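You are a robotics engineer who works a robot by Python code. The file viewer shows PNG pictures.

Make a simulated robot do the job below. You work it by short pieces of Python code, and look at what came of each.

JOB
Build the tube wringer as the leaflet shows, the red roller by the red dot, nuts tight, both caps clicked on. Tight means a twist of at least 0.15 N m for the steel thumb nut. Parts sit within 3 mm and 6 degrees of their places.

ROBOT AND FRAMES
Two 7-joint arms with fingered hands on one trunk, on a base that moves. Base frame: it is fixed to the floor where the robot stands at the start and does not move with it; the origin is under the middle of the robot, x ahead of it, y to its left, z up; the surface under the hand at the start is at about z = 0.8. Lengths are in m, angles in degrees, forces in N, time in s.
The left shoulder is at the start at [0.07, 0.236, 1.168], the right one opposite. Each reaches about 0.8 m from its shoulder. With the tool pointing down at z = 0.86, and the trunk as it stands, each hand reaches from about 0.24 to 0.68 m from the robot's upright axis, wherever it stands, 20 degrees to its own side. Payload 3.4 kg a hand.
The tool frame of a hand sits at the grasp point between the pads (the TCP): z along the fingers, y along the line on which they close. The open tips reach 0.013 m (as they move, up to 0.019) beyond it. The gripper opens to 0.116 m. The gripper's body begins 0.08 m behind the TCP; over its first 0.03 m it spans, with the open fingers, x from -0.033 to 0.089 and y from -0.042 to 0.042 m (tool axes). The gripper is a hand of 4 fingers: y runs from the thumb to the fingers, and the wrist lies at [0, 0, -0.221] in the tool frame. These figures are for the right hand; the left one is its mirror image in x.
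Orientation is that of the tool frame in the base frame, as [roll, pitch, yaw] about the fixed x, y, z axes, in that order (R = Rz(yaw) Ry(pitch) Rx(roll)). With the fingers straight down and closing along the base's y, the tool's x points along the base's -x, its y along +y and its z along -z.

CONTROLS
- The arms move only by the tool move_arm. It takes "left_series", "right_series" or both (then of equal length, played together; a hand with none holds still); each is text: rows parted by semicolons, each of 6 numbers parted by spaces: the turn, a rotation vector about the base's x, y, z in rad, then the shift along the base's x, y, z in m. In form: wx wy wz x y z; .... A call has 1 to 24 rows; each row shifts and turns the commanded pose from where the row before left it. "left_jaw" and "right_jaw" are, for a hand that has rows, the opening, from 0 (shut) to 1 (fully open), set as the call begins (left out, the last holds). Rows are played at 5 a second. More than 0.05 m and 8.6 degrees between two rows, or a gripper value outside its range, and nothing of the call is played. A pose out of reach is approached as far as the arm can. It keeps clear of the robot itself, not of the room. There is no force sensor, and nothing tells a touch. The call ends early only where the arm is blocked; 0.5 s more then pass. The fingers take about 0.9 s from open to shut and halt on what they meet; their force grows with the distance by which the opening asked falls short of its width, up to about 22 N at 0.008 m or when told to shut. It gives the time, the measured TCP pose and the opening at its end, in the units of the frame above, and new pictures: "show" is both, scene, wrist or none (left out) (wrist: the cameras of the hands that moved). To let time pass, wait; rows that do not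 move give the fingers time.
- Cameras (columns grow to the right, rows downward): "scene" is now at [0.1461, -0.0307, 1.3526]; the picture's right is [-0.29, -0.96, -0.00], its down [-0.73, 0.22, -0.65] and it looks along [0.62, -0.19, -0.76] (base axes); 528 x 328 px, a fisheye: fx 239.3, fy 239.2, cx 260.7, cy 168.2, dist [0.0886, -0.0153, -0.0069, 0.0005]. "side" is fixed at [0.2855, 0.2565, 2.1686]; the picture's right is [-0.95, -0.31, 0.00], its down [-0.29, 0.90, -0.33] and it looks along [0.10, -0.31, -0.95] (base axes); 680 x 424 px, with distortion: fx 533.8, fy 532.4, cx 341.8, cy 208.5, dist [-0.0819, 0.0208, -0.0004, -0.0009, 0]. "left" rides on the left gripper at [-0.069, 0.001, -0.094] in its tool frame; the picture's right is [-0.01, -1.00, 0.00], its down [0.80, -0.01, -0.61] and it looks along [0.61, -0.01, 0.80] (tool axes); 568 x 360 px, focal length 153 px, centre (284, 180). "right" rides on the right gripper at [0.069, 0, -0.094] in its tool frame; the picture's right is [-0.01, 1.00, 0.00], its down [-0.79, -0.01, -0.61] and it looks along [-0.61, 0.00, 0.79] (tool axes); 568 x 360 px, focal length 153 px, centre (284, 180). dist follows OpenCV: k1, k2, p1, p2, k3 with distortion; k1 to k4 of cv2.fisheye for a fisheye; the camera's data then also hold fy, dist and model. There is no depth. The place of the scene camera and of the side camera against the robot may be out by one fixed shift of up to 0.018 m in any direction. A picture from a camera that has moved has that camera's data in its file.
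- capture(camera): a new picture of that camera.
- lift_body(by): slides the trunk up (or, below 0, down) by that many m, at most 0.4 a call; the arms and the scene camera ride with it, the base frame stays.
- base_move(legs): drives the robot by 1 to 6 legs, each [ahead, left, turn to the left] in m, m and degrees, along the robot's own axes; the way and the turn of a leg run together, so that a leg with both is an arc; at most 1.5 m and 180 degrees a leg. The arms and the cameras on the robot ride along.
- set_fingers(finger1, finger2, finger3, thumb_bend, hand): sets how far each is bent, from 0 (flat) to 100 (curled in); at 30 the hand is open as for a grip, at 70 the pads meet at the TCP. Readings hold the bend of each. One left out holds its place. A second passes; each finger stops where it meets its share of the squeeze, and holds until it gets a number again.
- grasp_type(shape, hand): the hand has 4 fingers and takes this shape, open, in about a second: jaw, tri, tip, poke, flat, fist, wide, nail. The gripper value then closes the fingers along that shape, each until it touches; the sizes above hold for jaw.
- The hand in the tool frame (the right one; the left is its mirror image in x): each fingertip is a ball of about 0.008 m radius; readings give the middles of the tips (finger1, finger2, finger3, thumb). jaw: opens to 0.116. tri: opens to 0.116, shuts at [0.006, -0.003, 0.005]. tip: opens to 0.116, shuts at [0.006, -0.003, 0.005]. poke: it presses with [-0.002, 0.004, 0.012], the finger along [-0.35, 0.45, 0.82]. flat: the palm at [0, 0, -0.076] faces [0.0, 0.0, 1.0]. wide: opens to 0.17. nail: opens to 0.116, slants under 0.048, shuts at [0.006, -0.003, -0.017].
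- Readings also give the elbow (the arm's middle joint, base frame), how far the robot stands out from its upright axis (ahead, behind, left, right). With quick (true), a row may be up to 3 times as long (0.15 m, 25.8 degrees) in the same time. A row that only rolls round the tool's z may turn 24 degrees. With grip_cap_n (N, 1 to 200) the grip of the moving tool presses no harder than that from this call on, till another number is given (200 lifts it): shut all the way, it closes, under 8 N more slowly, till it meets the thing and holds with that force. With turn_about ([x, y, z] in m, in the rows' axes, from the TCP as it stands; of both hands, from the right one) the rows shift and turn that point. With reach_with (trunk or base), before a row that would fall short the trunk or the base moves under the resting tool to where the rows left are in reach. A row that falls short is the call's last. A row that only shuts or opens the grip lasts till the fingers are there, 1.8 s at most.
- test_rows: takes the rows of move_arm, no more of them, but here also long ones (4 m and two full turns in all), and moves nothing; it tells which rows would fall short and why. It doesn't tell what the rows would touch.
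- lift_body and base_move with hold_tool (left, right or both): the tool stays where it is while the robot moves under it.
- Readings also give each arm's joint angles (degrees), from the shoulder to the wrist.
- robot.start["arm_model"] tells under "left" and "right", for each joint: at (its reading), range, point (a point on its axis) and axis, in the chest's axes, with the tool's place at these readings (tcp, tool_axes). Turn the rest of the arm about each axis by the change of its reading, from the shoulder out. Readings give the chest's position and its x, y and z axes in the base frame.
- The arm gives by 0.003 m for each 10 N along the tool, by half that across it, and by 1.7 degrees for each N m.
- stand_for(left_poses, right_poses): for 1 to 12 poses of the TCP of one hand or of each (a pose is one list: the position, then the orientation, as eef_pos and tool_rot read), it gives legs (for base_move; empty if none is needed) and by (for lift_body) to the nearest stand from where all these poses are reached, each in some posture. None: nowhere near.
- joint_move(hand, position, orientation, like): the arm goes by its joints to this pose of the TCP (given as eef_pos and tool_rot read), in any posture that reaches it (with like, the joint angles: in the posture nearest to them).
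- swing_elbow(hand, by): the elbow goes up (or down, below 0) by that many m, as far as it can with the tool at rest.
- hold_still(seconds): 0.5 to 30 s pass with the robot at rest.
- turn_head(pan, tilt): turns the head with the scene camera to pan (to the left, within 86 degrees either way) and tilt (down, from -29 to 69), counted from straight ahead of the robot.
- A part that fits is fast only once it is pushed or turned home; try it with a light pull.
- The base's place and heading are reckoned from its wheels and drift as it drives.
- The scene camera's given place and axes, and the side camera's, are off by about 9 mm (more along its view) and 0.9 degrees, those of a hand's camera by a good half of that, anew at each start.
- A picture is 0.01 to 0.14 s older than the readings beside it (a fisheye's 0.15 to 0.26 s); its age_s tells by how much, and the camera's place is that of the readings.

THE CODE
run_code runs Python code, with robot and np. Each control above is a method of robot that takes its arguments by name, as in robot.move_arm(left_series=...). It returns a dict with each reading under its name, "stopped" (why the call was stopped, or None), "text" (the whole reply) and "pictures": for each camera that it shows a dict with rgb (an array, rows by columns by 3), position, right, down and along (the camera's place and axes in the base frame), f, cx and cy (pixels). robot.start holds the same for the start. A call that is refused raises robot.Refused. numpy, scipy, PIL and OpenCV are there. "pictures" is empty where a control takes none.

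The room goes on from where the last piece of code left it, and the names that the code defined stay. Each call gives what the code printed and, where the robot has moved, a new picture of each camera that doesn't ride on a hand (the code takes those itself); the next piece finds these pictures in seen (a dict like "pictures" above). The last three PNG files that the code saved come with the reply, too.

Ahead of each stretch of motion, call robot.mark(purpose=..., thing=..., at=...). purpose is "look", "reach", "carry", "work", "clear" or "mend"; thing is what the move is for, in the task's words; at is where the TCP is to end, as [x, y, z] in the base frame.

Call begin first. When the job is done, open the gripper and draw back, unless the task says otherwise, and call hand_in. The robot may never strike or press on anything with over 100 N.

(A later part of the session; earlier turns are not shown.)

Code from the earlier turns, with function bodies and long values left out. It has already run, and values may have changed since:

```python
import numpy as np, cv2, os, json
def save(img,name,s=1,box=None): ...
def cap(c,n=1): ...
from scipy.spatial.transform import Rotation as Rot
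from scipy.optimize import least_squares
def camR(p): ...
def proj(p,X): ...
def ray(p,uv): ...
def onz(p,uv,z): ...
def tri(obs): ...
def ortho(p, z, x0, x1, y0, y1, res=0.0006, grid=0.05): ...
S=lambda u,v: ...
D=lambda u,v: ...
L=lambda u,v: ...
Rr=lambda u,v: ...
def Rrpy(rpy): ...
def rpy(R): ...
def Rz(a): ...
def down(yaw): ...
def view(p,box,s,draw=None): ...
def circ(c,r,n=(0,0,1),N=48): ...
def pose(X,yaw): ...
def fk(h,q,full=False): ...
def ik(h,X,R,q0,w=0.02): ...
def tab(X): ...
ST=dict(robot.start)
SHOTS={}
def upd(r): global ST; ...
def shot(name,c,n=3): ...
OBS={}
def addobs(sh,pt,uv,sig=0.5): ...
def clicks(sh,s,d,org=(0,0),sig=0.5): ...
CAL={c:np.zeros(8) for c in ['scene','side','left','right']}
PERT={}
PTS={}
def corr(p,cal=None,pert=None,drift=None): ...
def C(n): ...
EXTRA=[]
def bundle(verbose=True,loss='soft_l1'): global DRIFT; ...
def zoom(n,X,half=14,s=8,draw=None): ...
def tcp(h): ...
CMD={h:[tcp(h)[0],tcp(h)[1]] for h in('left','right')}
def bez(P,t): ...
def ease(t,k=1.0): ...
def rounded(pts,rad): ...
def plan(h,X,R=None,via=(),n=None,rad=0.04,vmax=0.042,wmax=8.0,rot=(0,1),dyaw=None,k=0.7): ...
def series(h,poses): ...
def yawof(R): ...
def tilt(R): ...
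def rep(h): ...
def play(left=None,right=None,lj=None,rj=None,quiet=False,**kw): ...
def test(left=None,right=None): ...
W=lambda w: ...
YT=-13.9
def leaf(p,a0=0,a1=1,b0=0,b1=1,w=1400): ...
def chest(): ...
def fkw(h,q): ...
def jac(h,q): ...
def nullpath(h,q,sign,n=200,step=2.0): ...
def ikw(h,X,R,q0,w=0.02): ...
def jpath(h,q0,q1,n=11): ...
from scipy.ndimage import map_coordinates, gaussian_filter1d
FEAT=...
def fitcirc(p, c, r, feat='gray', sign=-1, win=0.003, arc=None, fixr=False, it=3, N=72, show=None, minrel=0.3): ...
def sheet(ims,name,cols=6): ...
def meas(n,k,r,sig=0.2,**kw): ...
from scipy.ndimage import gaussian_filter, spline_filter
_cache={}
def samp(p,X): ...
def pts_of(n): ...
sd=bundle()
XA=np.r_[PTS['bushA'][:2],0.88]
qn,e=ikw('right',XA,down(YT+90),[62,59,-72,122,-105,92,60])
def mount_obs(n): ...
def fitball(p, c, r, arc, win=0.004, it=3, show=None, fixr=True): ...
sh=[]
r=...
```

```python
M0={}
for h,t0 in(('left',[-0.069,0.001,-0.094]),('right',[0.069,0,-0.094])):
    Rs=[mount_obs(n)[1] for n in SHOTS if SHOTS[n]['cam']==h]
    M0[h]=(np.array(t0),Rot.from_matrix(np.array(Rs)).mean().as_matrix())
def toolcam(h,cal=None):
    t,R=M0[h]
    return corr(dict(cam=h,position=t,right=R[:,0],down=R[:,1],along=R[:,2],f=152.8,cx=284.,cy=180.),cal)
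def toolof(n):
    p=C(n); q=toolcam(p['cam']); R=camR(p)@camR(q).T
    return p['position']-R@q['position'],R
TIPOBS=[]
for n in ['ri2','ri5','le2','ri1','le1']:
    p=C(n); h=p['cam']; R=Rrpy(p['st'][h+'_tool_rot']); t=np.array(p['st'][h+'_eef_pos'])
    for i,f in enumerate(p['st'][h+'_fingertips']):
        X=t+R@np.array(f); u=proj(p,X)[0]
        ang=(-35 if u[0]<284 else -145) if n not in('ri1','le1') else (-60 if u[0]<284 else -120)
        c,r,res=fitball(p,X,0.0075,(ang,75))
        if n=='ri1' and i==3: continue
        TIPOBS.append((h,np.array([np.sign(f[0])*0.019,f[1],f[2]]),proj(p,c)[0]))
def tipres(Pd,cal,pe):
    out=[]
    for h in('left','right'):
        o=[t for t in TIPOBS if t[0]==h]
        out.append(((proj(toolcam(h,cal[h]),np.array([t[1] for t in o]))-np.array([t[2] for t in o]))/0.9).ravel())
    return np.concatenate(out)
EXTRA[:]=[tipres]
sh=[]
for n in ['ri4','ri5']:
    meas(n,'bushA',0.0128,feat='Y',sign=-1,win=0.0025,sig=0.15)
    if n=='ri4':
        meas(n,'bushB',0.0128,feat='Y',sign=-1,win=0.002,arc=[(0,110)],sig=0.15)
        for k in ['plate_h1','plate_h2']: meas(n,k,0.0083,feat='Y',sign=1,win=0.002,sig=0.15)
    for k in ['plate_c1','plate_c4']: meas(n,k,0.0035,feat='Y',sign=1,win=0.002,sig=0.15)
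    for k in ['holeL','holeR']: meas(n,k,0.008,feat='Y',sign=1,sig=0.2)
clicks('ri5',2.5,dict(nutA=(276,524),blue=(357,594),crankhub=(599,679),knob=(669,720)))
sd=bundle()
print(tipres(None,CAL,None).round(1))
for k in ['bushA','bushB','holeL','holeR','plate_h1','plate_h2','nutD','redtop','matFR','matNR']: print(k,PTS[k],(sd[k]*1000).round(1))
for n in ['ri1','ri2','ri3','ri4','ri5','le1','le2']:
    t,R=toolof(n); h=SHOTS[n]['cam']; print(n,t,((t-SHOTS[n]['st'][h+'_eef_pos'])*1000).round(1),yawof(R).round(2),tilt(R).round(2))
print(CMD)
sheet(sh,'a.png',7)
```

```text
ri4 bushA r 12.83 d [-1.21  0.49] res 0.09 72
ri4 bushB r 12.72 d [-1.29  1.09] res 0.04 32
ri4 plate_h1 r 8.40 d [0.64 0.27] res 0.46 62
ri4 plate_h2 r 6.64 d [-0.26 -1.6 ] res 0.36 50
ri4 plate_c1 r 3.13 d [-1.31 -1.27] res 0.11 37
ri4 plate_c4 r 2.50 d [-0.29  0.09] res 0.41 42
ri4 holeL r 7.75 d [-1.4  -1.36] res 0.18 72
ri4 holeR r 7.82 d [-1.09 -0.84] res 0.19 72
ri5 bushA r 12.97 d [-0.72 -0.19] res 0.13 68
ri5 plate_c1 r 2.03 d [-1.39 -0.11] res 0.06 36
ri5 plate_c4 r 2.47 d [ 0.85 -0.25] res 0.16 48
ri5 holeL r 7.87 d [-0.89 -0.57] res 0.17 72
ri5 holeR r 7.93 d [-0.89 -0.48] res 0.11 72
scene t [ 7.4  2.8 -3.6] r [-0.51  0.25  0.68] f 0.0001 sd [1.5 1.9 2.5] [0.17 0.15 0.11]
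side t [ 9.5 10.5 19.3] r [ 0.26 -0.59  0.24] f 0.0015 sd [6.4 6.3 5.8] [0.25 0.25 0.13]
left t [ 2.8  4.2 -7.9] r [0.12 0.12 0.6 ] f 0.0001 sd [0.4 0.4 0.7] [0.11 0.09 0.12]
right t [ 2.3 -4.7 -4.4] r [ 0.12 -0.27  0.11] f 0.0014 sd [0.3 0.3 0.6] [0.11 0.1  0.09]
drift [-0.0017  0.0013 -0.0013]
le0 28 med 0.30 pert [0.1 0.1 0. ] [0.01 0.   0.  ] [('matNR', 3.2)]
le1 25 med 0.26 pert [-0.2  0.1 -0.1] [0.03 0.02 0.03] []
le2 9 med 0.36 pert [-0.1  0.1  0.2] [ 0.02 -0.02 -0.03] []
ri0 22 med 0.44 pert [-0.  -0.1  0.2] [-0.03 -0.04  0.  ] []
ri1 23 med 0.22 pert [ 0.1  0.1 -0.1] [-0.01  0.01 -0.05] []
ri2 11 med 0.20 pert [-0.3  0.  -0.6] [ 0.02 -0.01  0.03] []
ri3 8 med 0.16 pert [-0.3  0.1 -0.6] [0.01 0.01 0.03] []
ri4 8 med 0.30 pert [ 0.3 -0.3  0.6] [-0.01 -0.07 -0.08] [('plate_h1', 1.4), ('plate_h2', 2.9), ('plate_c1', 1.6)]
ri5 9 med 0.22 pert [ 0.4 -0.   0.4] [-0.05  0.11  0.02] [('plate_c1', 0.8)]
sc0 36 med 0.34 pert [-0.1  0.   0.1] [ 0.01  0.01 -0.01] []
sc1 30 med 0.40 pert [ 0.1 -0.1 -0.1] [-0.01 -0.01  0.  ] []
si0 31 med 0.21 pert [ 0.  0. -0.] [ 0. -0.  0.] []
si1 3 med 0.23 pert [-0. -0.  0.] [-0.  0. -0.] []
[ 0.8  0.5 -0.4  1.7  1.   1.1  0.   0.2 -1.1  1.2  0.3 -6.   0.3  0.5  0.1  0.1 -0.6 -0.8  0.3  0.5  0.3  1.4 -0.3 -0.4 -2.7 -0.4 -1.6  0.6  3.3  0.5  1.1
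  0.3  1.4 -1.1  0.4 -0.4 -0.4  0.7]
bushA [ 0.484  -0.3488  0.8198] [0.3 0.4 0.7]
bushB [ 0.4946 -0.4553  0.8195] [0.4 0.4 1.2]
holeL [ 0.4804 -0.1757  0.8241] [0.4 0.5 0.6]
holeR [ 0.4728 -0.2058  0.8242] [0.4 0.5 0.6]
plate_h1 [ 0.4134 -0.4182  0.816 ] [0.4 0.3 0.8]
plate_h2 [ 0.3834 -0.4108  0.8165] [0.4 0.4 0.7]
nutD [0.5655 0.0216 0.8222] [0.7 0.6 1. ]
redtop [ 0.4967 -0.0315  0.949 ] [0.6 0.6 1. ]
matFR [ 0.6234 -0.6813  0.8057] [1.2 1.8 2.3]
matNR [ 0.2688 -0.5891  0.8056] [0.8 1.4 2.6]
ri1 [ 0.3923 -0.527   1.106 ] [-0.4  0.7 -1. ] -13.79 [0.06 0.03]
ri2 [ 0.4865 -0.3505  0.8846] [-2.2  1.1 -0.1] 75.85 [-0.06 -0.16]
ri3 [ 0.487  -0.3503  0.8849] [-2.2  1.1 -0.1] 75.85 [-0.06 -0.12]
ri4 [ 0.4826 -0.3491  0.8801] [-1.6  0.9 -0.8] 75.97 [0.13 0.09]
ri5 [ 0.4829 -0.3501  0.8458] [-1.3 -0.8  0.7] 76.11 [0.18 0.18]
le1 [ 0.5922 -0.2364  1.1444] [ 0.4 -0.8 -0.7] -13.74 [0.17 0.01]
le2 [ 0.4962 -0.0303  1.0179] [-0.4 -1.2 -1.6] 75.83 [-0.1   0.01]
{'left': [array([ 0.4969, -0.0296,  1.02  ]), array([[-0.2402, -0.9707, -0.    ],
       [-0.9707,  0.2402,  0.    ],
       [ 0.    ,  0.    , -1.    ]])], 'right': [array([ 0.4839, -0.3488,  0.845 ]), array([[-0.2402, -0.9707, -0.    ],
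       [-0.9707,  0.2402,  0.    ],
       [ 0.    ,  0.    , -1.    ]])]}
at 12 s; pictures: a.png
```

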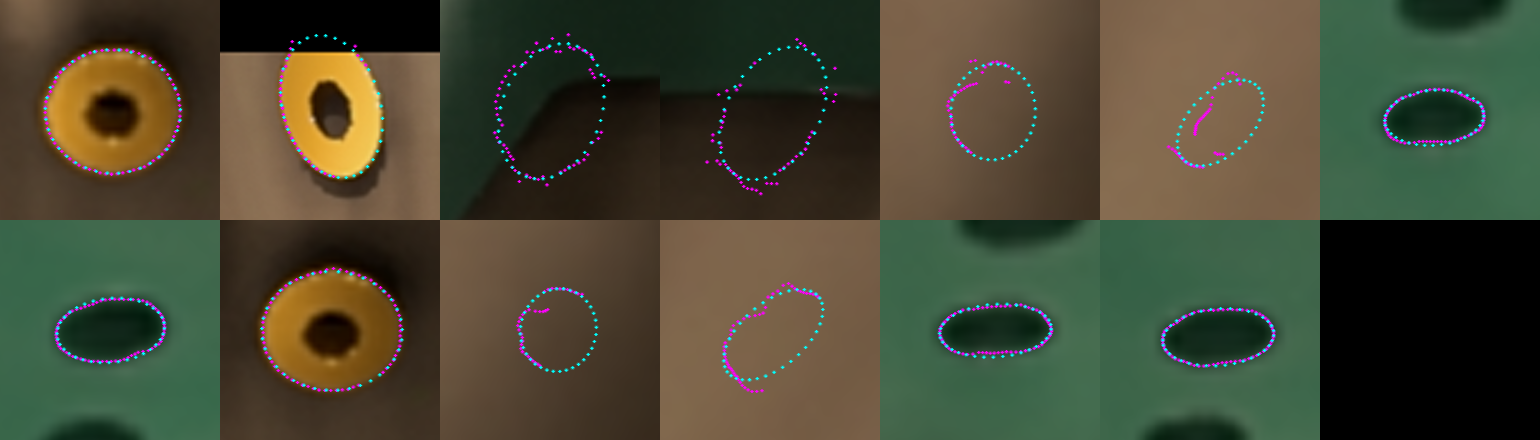

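```python
for n in ['ri4','ri5']:
    for k in ['plate_h1','plate_h2','plate_c1','plate_c4']: OBS.pop((n,k),None)
shot('si5','side',4)
a=ortho(C('sc2') if 'sc2' in SHOTS else C('sc1'),0.815,0.25,0.62,-0.65,-0.25,0.0006)
b=ortho(C('sc5'),0.815,0.25,0.62,-0.65,-0.25,0.0006)
c=ortho(C('si1'),0.815,0.25,0.62,-0.65,-0.25,0.0006)
d=ortho(C('si5'),0.815,0.25,0.62,-0.65,-0.25,0.0006)
save(np.vstack([np.hstack([a,b]),np.hstack([c,d])]),'a.png')
save(SHOTS['ri4']['rgb'],'r.png',2.5)
```

```text
at 12 s; pictures: a.png, r.png
```

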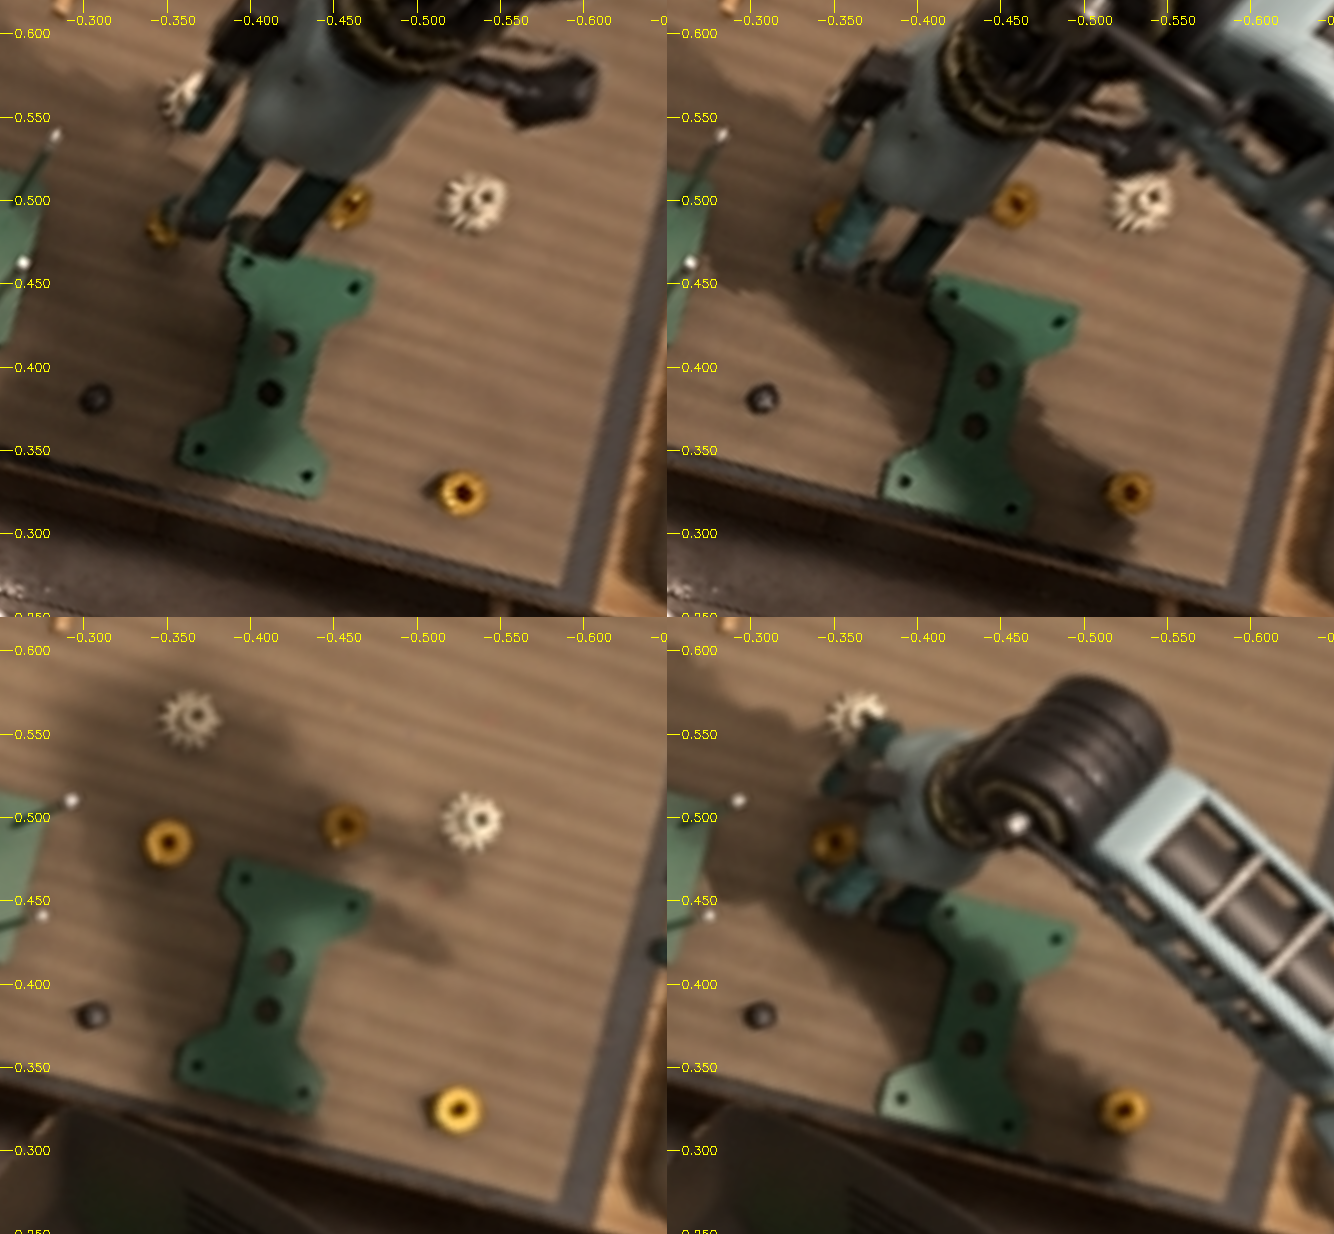

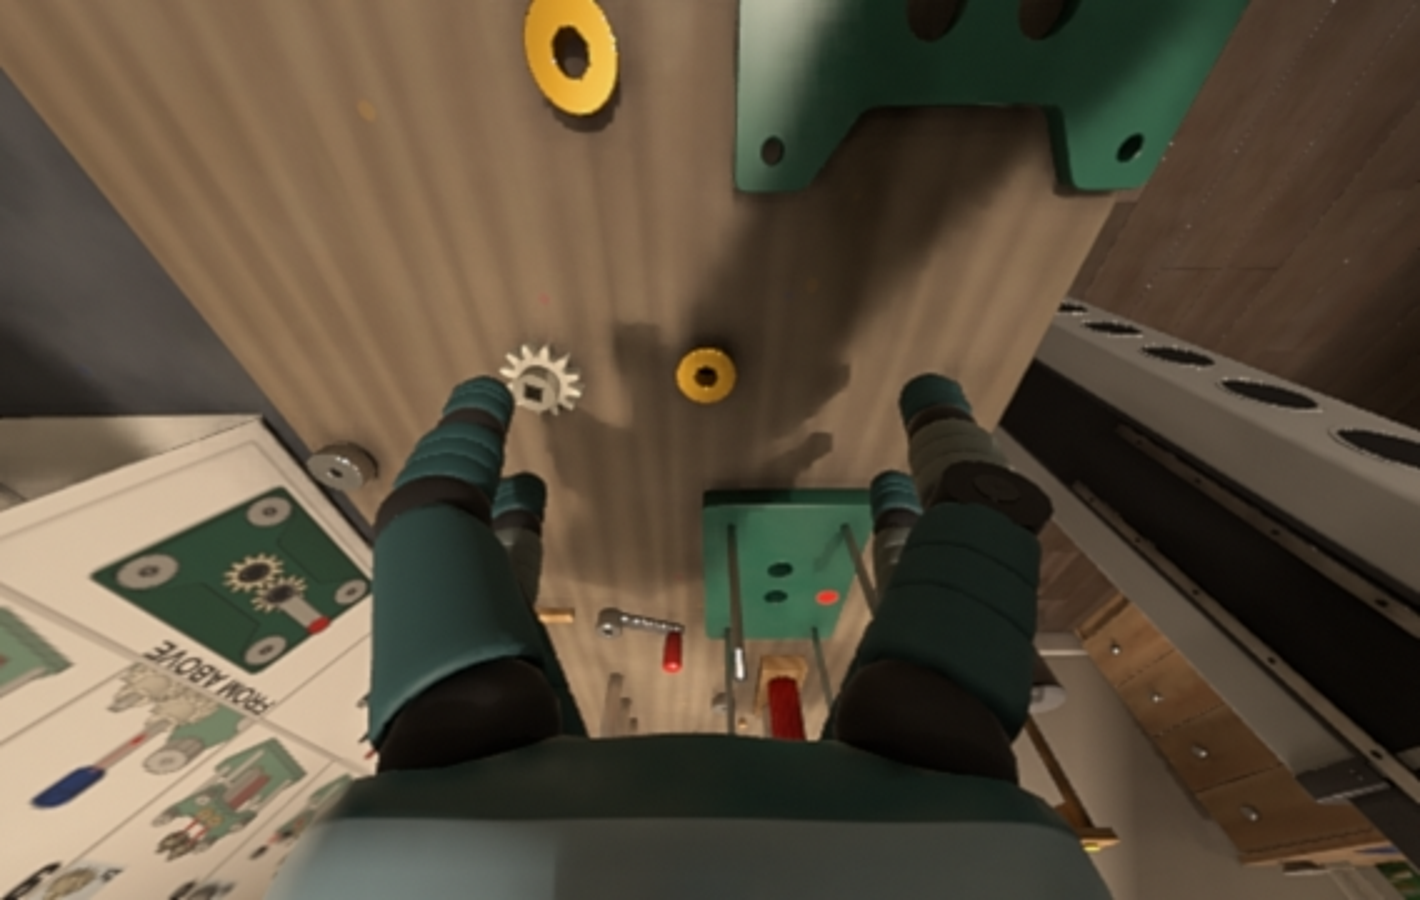

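```python
sd=bundle(False)
for c in CAL: print(c,(CAL[c][:3]*1000).round(1),np.degrees(CAL[c][3:6]).round(2))
for k in ['bushA','bushB','holeL','holeR','plate_h1']: print(k,PTS[k])
print({s:(PERT[s][:3]*1000).round(1) for s in PERT})
SX={'left':-1,'right':1}
def near(h,z=0.0045): return np.array([0.019*SX[h],0,z])
def far(h,z=0.0045): return np.array([-0.019*SX[h],0,z])
NS=[10]
def look(h,n=2):
    NS[0]+=1; name=h[:2]+'%03d_'%NS[0]; shot(name,h,n); LAST[h]=name; return name
LAST={'right':'ri5','left':'le2'}
def offset(h):
    t,R=toolof(LAST[h]); return t-CMD[h][0]
def pinch_at(h,X,R,pt=None):
    pt=near(h) if pt is None else pt
    return np.array(X)-R@pt
R=down(YT+90)
G=PTS['bushA']-[0,0,0.0015]
tgt=pinch_at('right',G,R)-offset('right')*[1,1,0.5]
print(tgt,offset('right'))
robot.mark(purpose='reach',thing='brass bushing',at=tgt.tolist())
play(right=plan('right',tgt,R,via=[tgt+[0,0,0.012]],n=6,rad=0.01))
n=look('right'); sh=[]
o=meas(n,'bushA',0.0128,feat='Y',sign=-1,win=0.0025,sig=0.15)
for k in ['holeL','holeR']: meas(n,k,0.008,feat='Y',sign=1,sig=0)
t,Rt=toolof(n); print('bush in tool',Rt.T@(o['c']-t),ST['right_fingertips'])
sheet(sh,'a.png',3); save(SHOTS[n]['rgb'],'r.png',2.5)
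```

```text
scene [ 7.2  2.4 -3.6] [-0.53  0.27  0.65]
side [ 8.6 10.4 19.2] [ 0.26 -0.55  0.22]
left [ 2.8  4.2 -7.9] [0.1  0.14 0.62]
right [ 2.4 -4.8 -4.3] [ 0.08 -0.31  0.1 ]
bushA [ 0.4839 -0.349   0.8201]
bushB [ 0.4945 -0.4554  0.8201]
holeL [ 0.4804 -0.1758  0.8243]
holeR [ 0.4728 -0.206   0.8244]
plate_h1 [ 0.4133 -0.4183  0.8166]
{'le0': array([0.1, 0. , 0. ]), 'le1': array([-0.2,  0.1, -0.1]), 'ri0': array([-0. , -0.1,  0.1]), 'ri1': array([ 0.1,  0.2, -0.1]), 'sc0': array([-0.1,  0. ,  0.1]), 'sc1': array([ 0.1, -0. , -0.1]), 'si0': array([ 0.,  0., -0.]), 'le2': array([-0.1,  0.1,  0.2]), 'ri2': array([-0.3,  0. , -0.3]), 'ri3': array([-0.3,  0.1, -0.3]), 'si1': array([-0., -0.,  0.]), 'ri4': array([ 0.5, -0.7,  0.6]), 'ri5': array([ 0.3,  0.3, -0.2])}
[ 0.4895 -0.3296  0.8229] [-0.001  -0.0009  0.0002]
["right joints allow a turn about the tool's z of: [110.0, -240.0]"]
right t=14.9 [ 0.4897 -0.3288  0.823 ] yaw 75.9 err mm [0.2 0.8 0.1] deg [ 0.2  0.1 -0.2] w 0.0358 q [55, 54, -75, 118, -114, 87, 62] chest z 1.1683
ri011_ bushA r 12.85 d [-0.5   1.33] res 0.10 71
ri011_ holeL r 8.04 d [-0.1   1.69] res 0.21 72
ri011_ holeR r 8.10 d [-0.27  1.46] res 0.11 72
bush in tool [ 0.0199 -0.0004  0.0026] [[0.0194, 0.0263, 0.0045], [-0.0188, 0.0259, 0.0057], [-0.0191, -0.025, 0.0048], [0.0193, -0.0261, 0.0037]]
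at 15 s; pictures: scene, side, a.png, r.png
```

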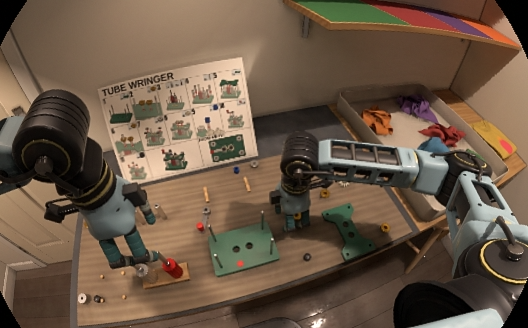

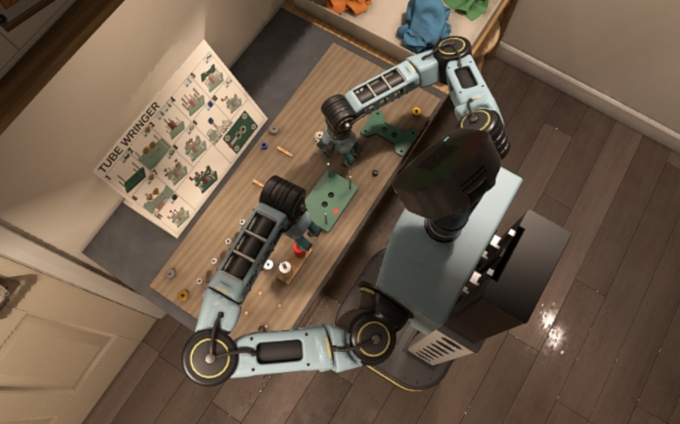

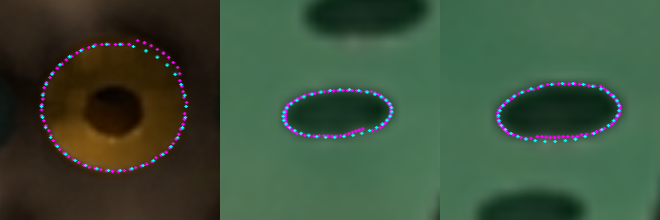

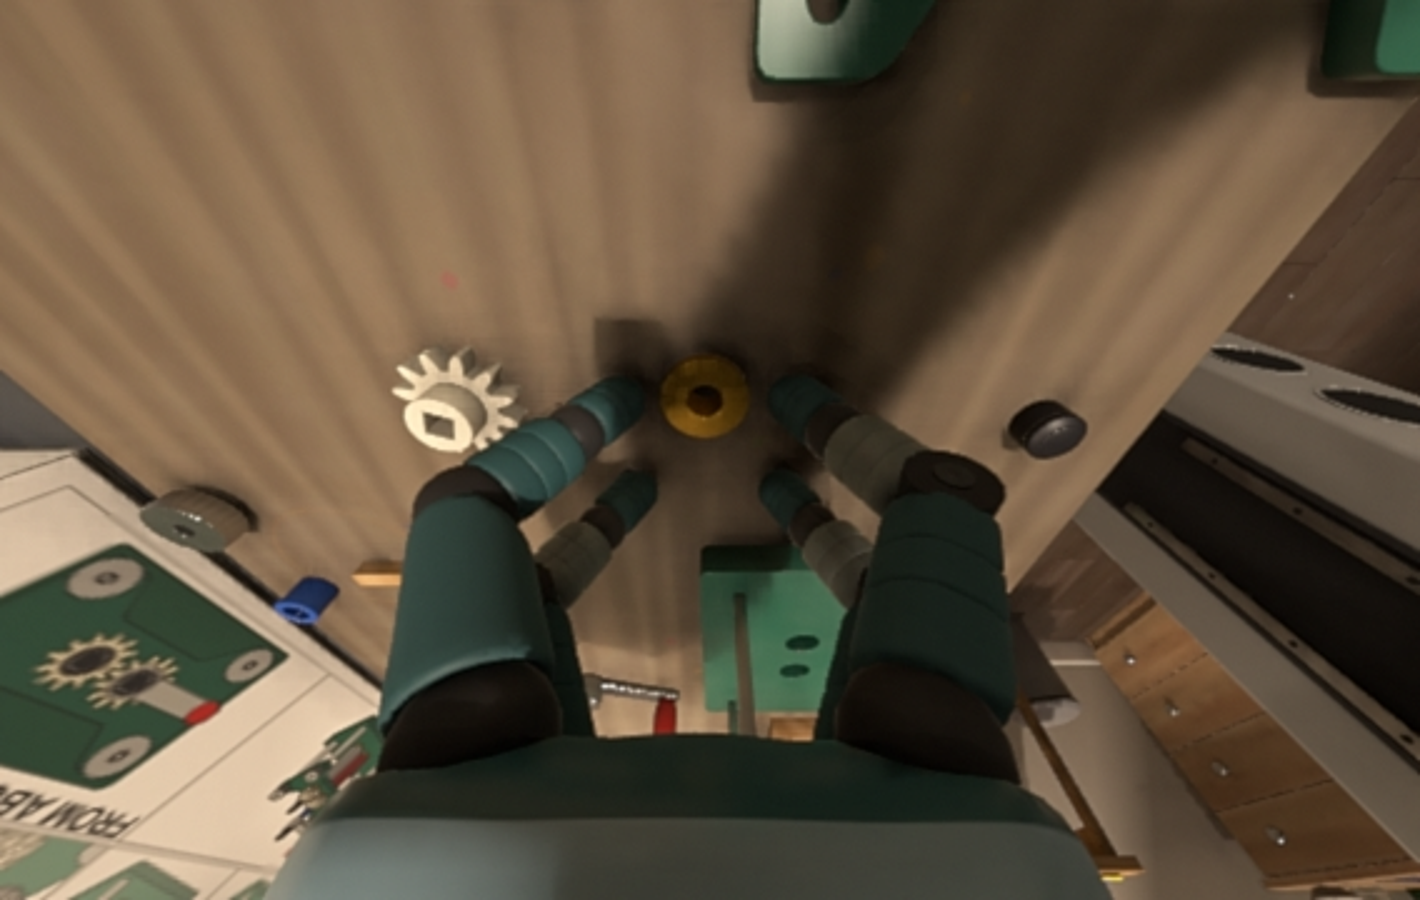

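```python
def hold(h,n=1): return [tuple(CMD[h])]*n
def grip(h,w,**kw):
    return play(**{h:hold(h),h[0]+'j':W(w)},**kw)
grip('right',0.019)
print(ST['right_fingertips'],ST['right_bend'])
n1=look('right')
robot.mark(purpose='carry',thing='brass bushing',at=[0.4775,-0.1875,0.835])
play(right=plan('right',CMD['right'][0]+[0,0,0.04],n=4))
print(ST['right_fingertips'],ST['right_bend'])
n2=look('right')
save(np.hstack([view(SHOTS[n],(224,110,344,230),6) for n in (n1,n2)]),'a.png')
save(SHOTS[n2]['rgb'],'r.png',2.5)
```

```text
["right joints allow a turn about the tool's z of: [110.0, -240.0]"]
right t=15.8 [ 0.4898 -0.3289  0.8231] yaw 75.9 err mm [0.3 0.7 0.2] deg [ 0.3  0.2 -0.2] w 0.0225 q [55, 54, -75, 118, -114, 88, 62] chest z 1.1682
[[0.0184, 0.0213, 0.005], [-0.019, 0.0196, 0.0048], [-0.0192, -0.0184, 0.0042], [0.0191, -0.019, 0.0038]] [61.0, 63.0, 63.0, 62.0]
["right joints allow a turn about the tool's z of: [110.0, -230.0]"]
right t=17.2 [ 0.4882 -0.3293  0.8619] yaw 75.9 err mm [-1.3  0.3 -1. ] deg [ 0.3  0.1 -0.2] w 0.017 q [58, 55, -72, 121, -109, 92, 63] chest z 1.1692
[[0.0195, 0.0191, 0.0052], [-0.0187, 0.0104, 0.0034], [-0.0188, -0.0093, 0.0023], [0.0192, -0.0166, 0.0055]] [62.0, 70.0, 70.0, 64.0]
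at 17 s; pictures: scene, side, a.png, r.png
```

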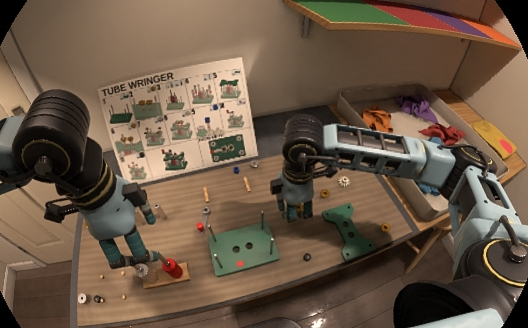

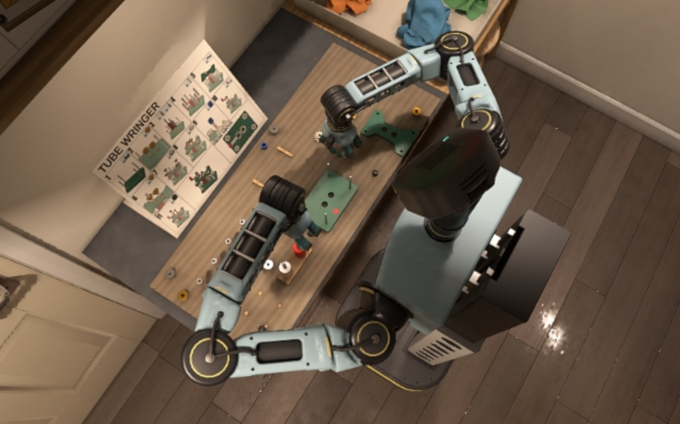

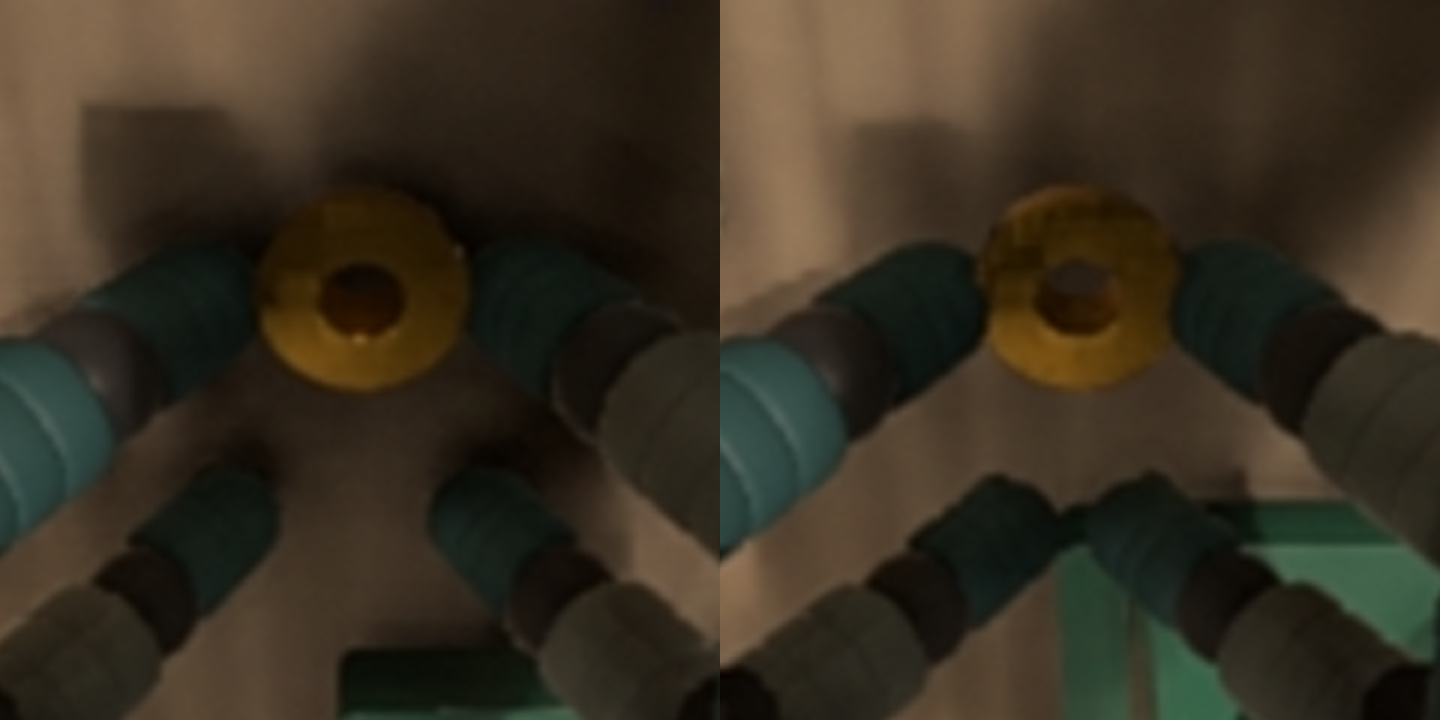

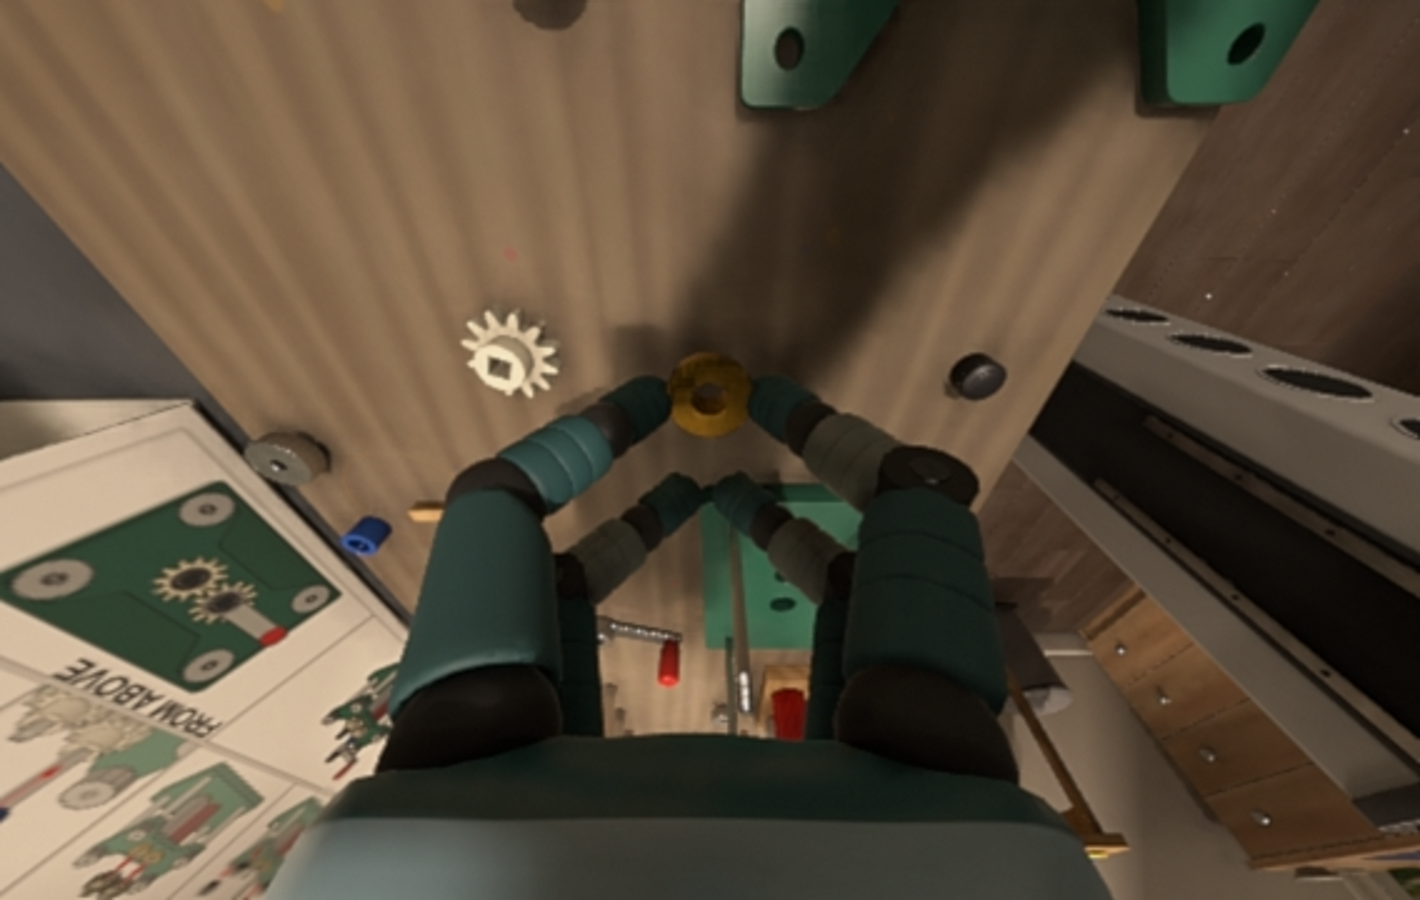

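```python
R=down(YT+90)
H=PTS['holeR']
tgt=pinch_at('right',H+[0,0,0.055],R)
p0=CMD['right'][0]
pr=plan('right',tgt,R,via=[np.r_[p0[:2],0.945],np.r_[tgt[:2],0.945]],rad=0.045,n=13)
print(np.array([p for p,_ in pr]))
test(right=pr)
play(right=pr)
n=look('right',3); m=look('left',3)
save(SHOTS[n]['rgb'],'r.png',2.5); save(view(SHOTS[m],(234,140,344,260),8),'l.png')
```

```text
[[ 0.4895 -0.3296  0.8719]
 [ 0.4895 -0.3296  0.8861]
 [ 0.4895 -0.3295  0.9048]
 [ 0.4891 -0.3248  0.9262]
 [ 0.4875 -0.3066  0.9417]
 [ 0.4853 -0.281   0.945 ]
 [ 0.4831 -0.2546  0.945 ]
 [ 0.4809 -0.2287  0.9449]
 [ 0.4788 -0.2047  0.9405]
 [ 0.4775 -0.1894  0.9255]
 [ 0.4774 -0.1875  0.9071]
 [ 0.4774 -0.1875  0.8928]
 [ 0.4774 -0.1875  0.8839]]
every row is in reach
right fingertips at the last pose, as now bent (base frame): [[0.454, -0.202, 0.879], [0.472, -0.167, 0.881], [0.492, -0.172, 0.882], [0.489, -0.21, 0.879]]
["right joints allow a turn about the tool's z of: [90.0, -260.0]"]
right t=20.5 [ 0.4777 -0.1872  0.8816] yaw 76.0 err mm [ 0.3  0.3 -2.3] deg [ 0.   0.1 -0.1] w 0.0175 q [71, 31, -84, 120, -106, 94, 88] chest z 1.1683
at 20 s; pictures: scene, side, r.png, l.png
```

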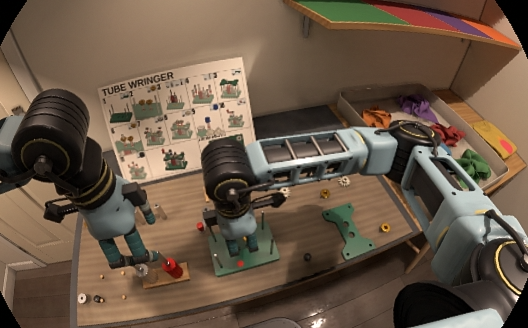

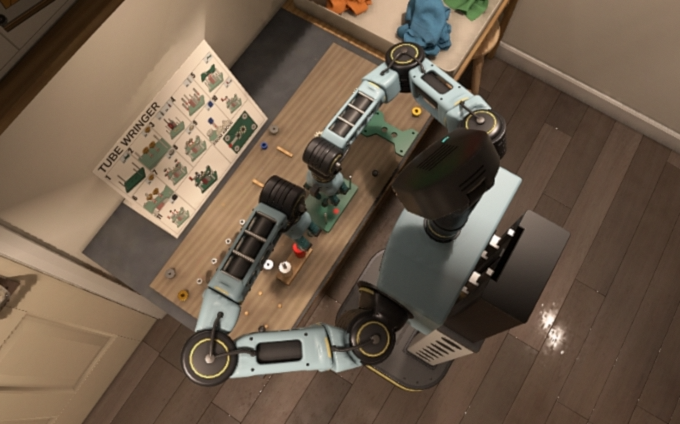

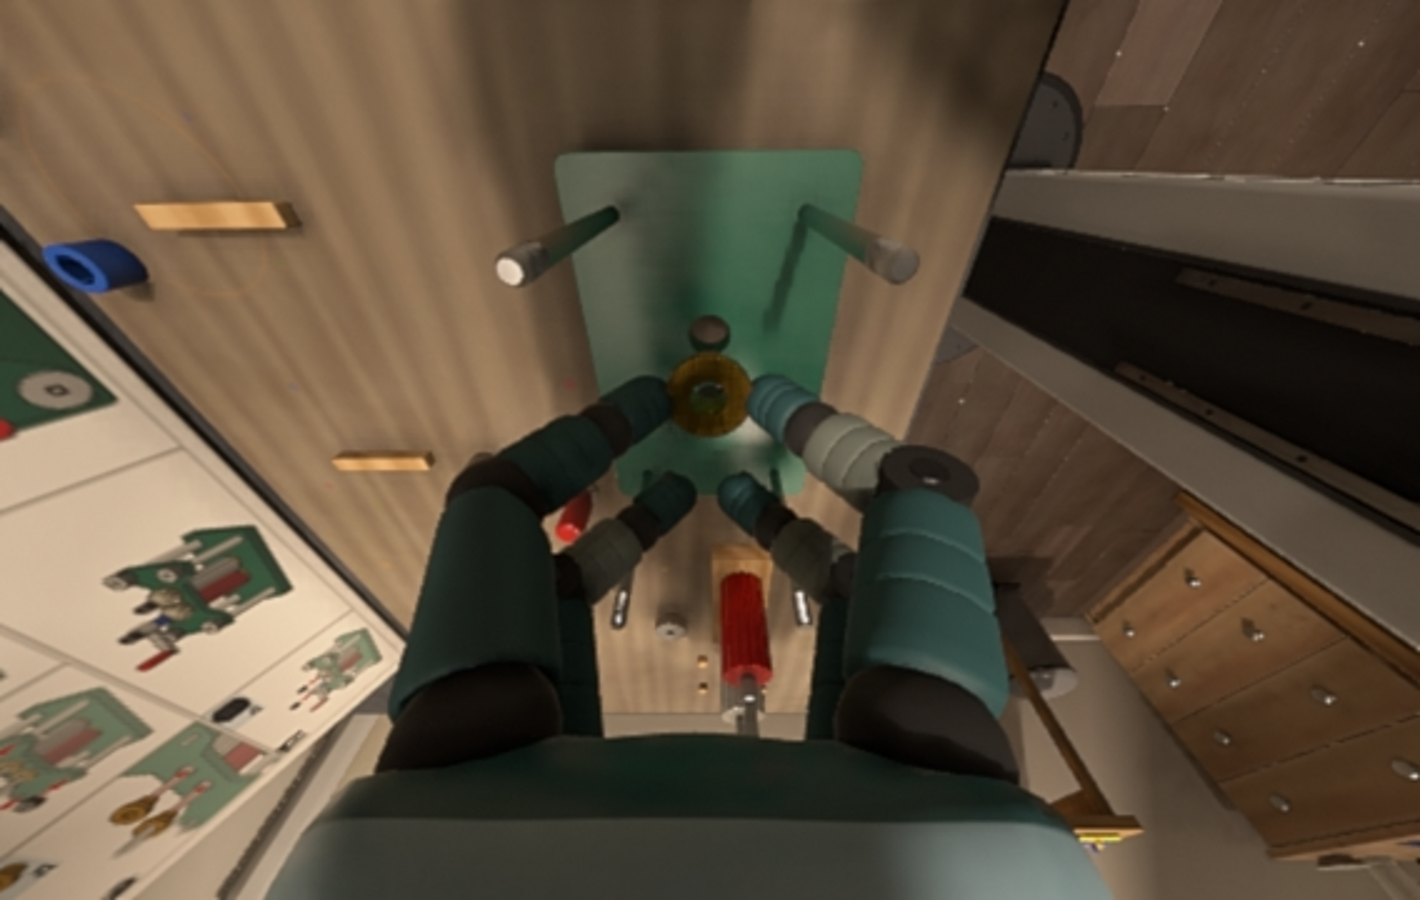

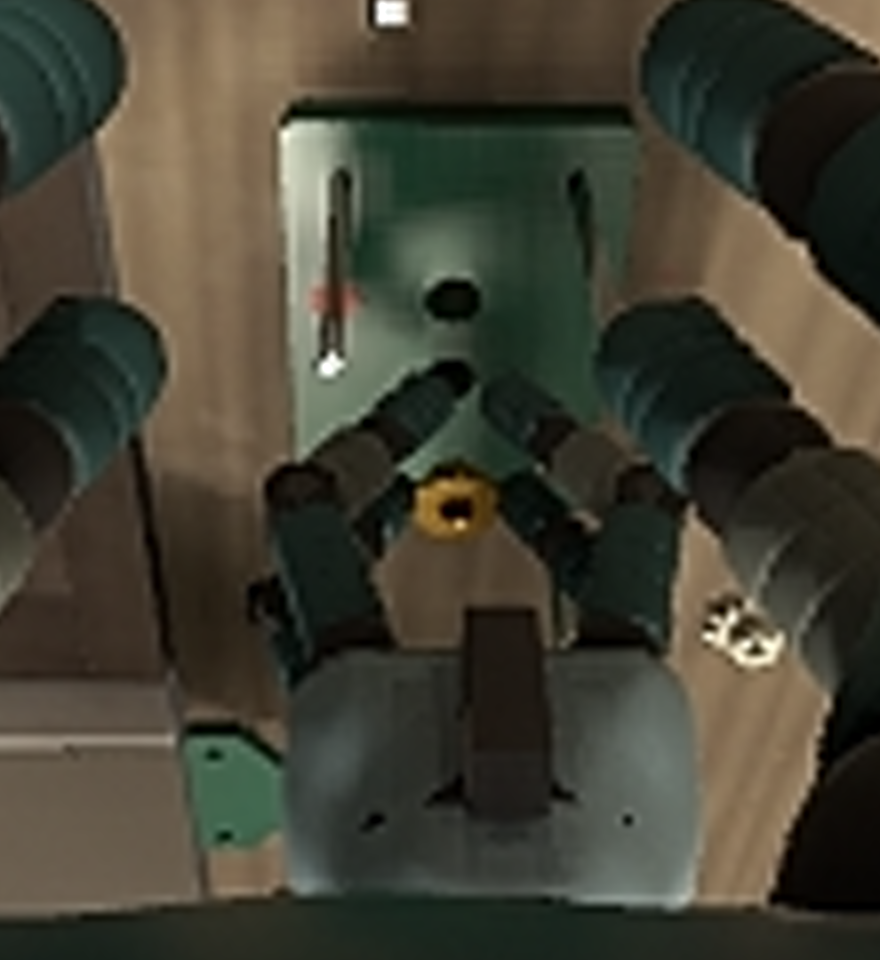

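```python
def onplane(p,uv,n,d):
    r=ray(p,uv); n=np.array(n,float); t=(d-p['position']@n)/(r@n); return (p['position']+r*t[:,None]).squeeze()
tc=toolcam('right')
for nm,uv in [('w.02',(930,470)),('w.035',(955,476)),('w.116',(993,490))]:
    print(nm,onplane(tc,np.array(uv)/2.5-.3,[1,0,0],0.031))
print('dist joint',onplane(tc,np.array((811,428))/2.5-.3,[1,0,0],0.022),'base',onplane(tc,np.array((925,715))/2.5-.3,[1,0,0],0.03))
n=LAST['right']; p=C(n)
UT=Rz(YT)
ctr=(PTS['holeL']+PTS['holeR'])/2
def uvz(X): return (np.array(X)-[ctr[0],ctr[1],0])@UT
print(uvz(onz(p,np.array([(556,156),(862,152),(612,213),(806,212),(709,332)])/2.5-.3,ctr[2])))
print(uvz(onz(p,np.array([(511,271),(903,265),(617,625),(805,623)])/2.5-.3,0.905)))
for k in ['studFL','studFR','studNL','studNR','dot']: print(k,uvz(PTS[k]))
save(view(p,(180,40,390,270),6),'a.png')
```

```text
w.02 [ 0.031   0.0407 -0.0424]
w.035 [ 0.031   0.0443 -0.044 ]
w.116 [ 0.031   0.0488 -0.0476]
dist joint [ 0.022   0.0265 -0.0153] base [ 0.03    0.0237 -0.0797]
[[ 0.0475 -0.0738  0.8243]
 [-0.0491 -0.0733  0.8243]
 [ 0.0324 -0.0582  0.8243]
 [-0.0336 -0.0575  0.8243]
 [ 0.0001 -0.0165  0.8243]]
[[ 0.0335 -0.0574  0.905 ]
 [-0.0345 -0.0573  0.905 ]
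 [ 0.0347  0.0619  0.905 ]
 [-0.0335  0.0614  0.905 ]]
studFL [0.0336 0.0571 0.9014]
studFR [ 0.0326 -0.058   0.9056]
studNL [-0.0324  0.0572  0.9047]
studNR [-0.033  -0.0562  0.9057]
dot [-0.0355  0.0156  0.8253]
at 20 s; pictures: a.png
```

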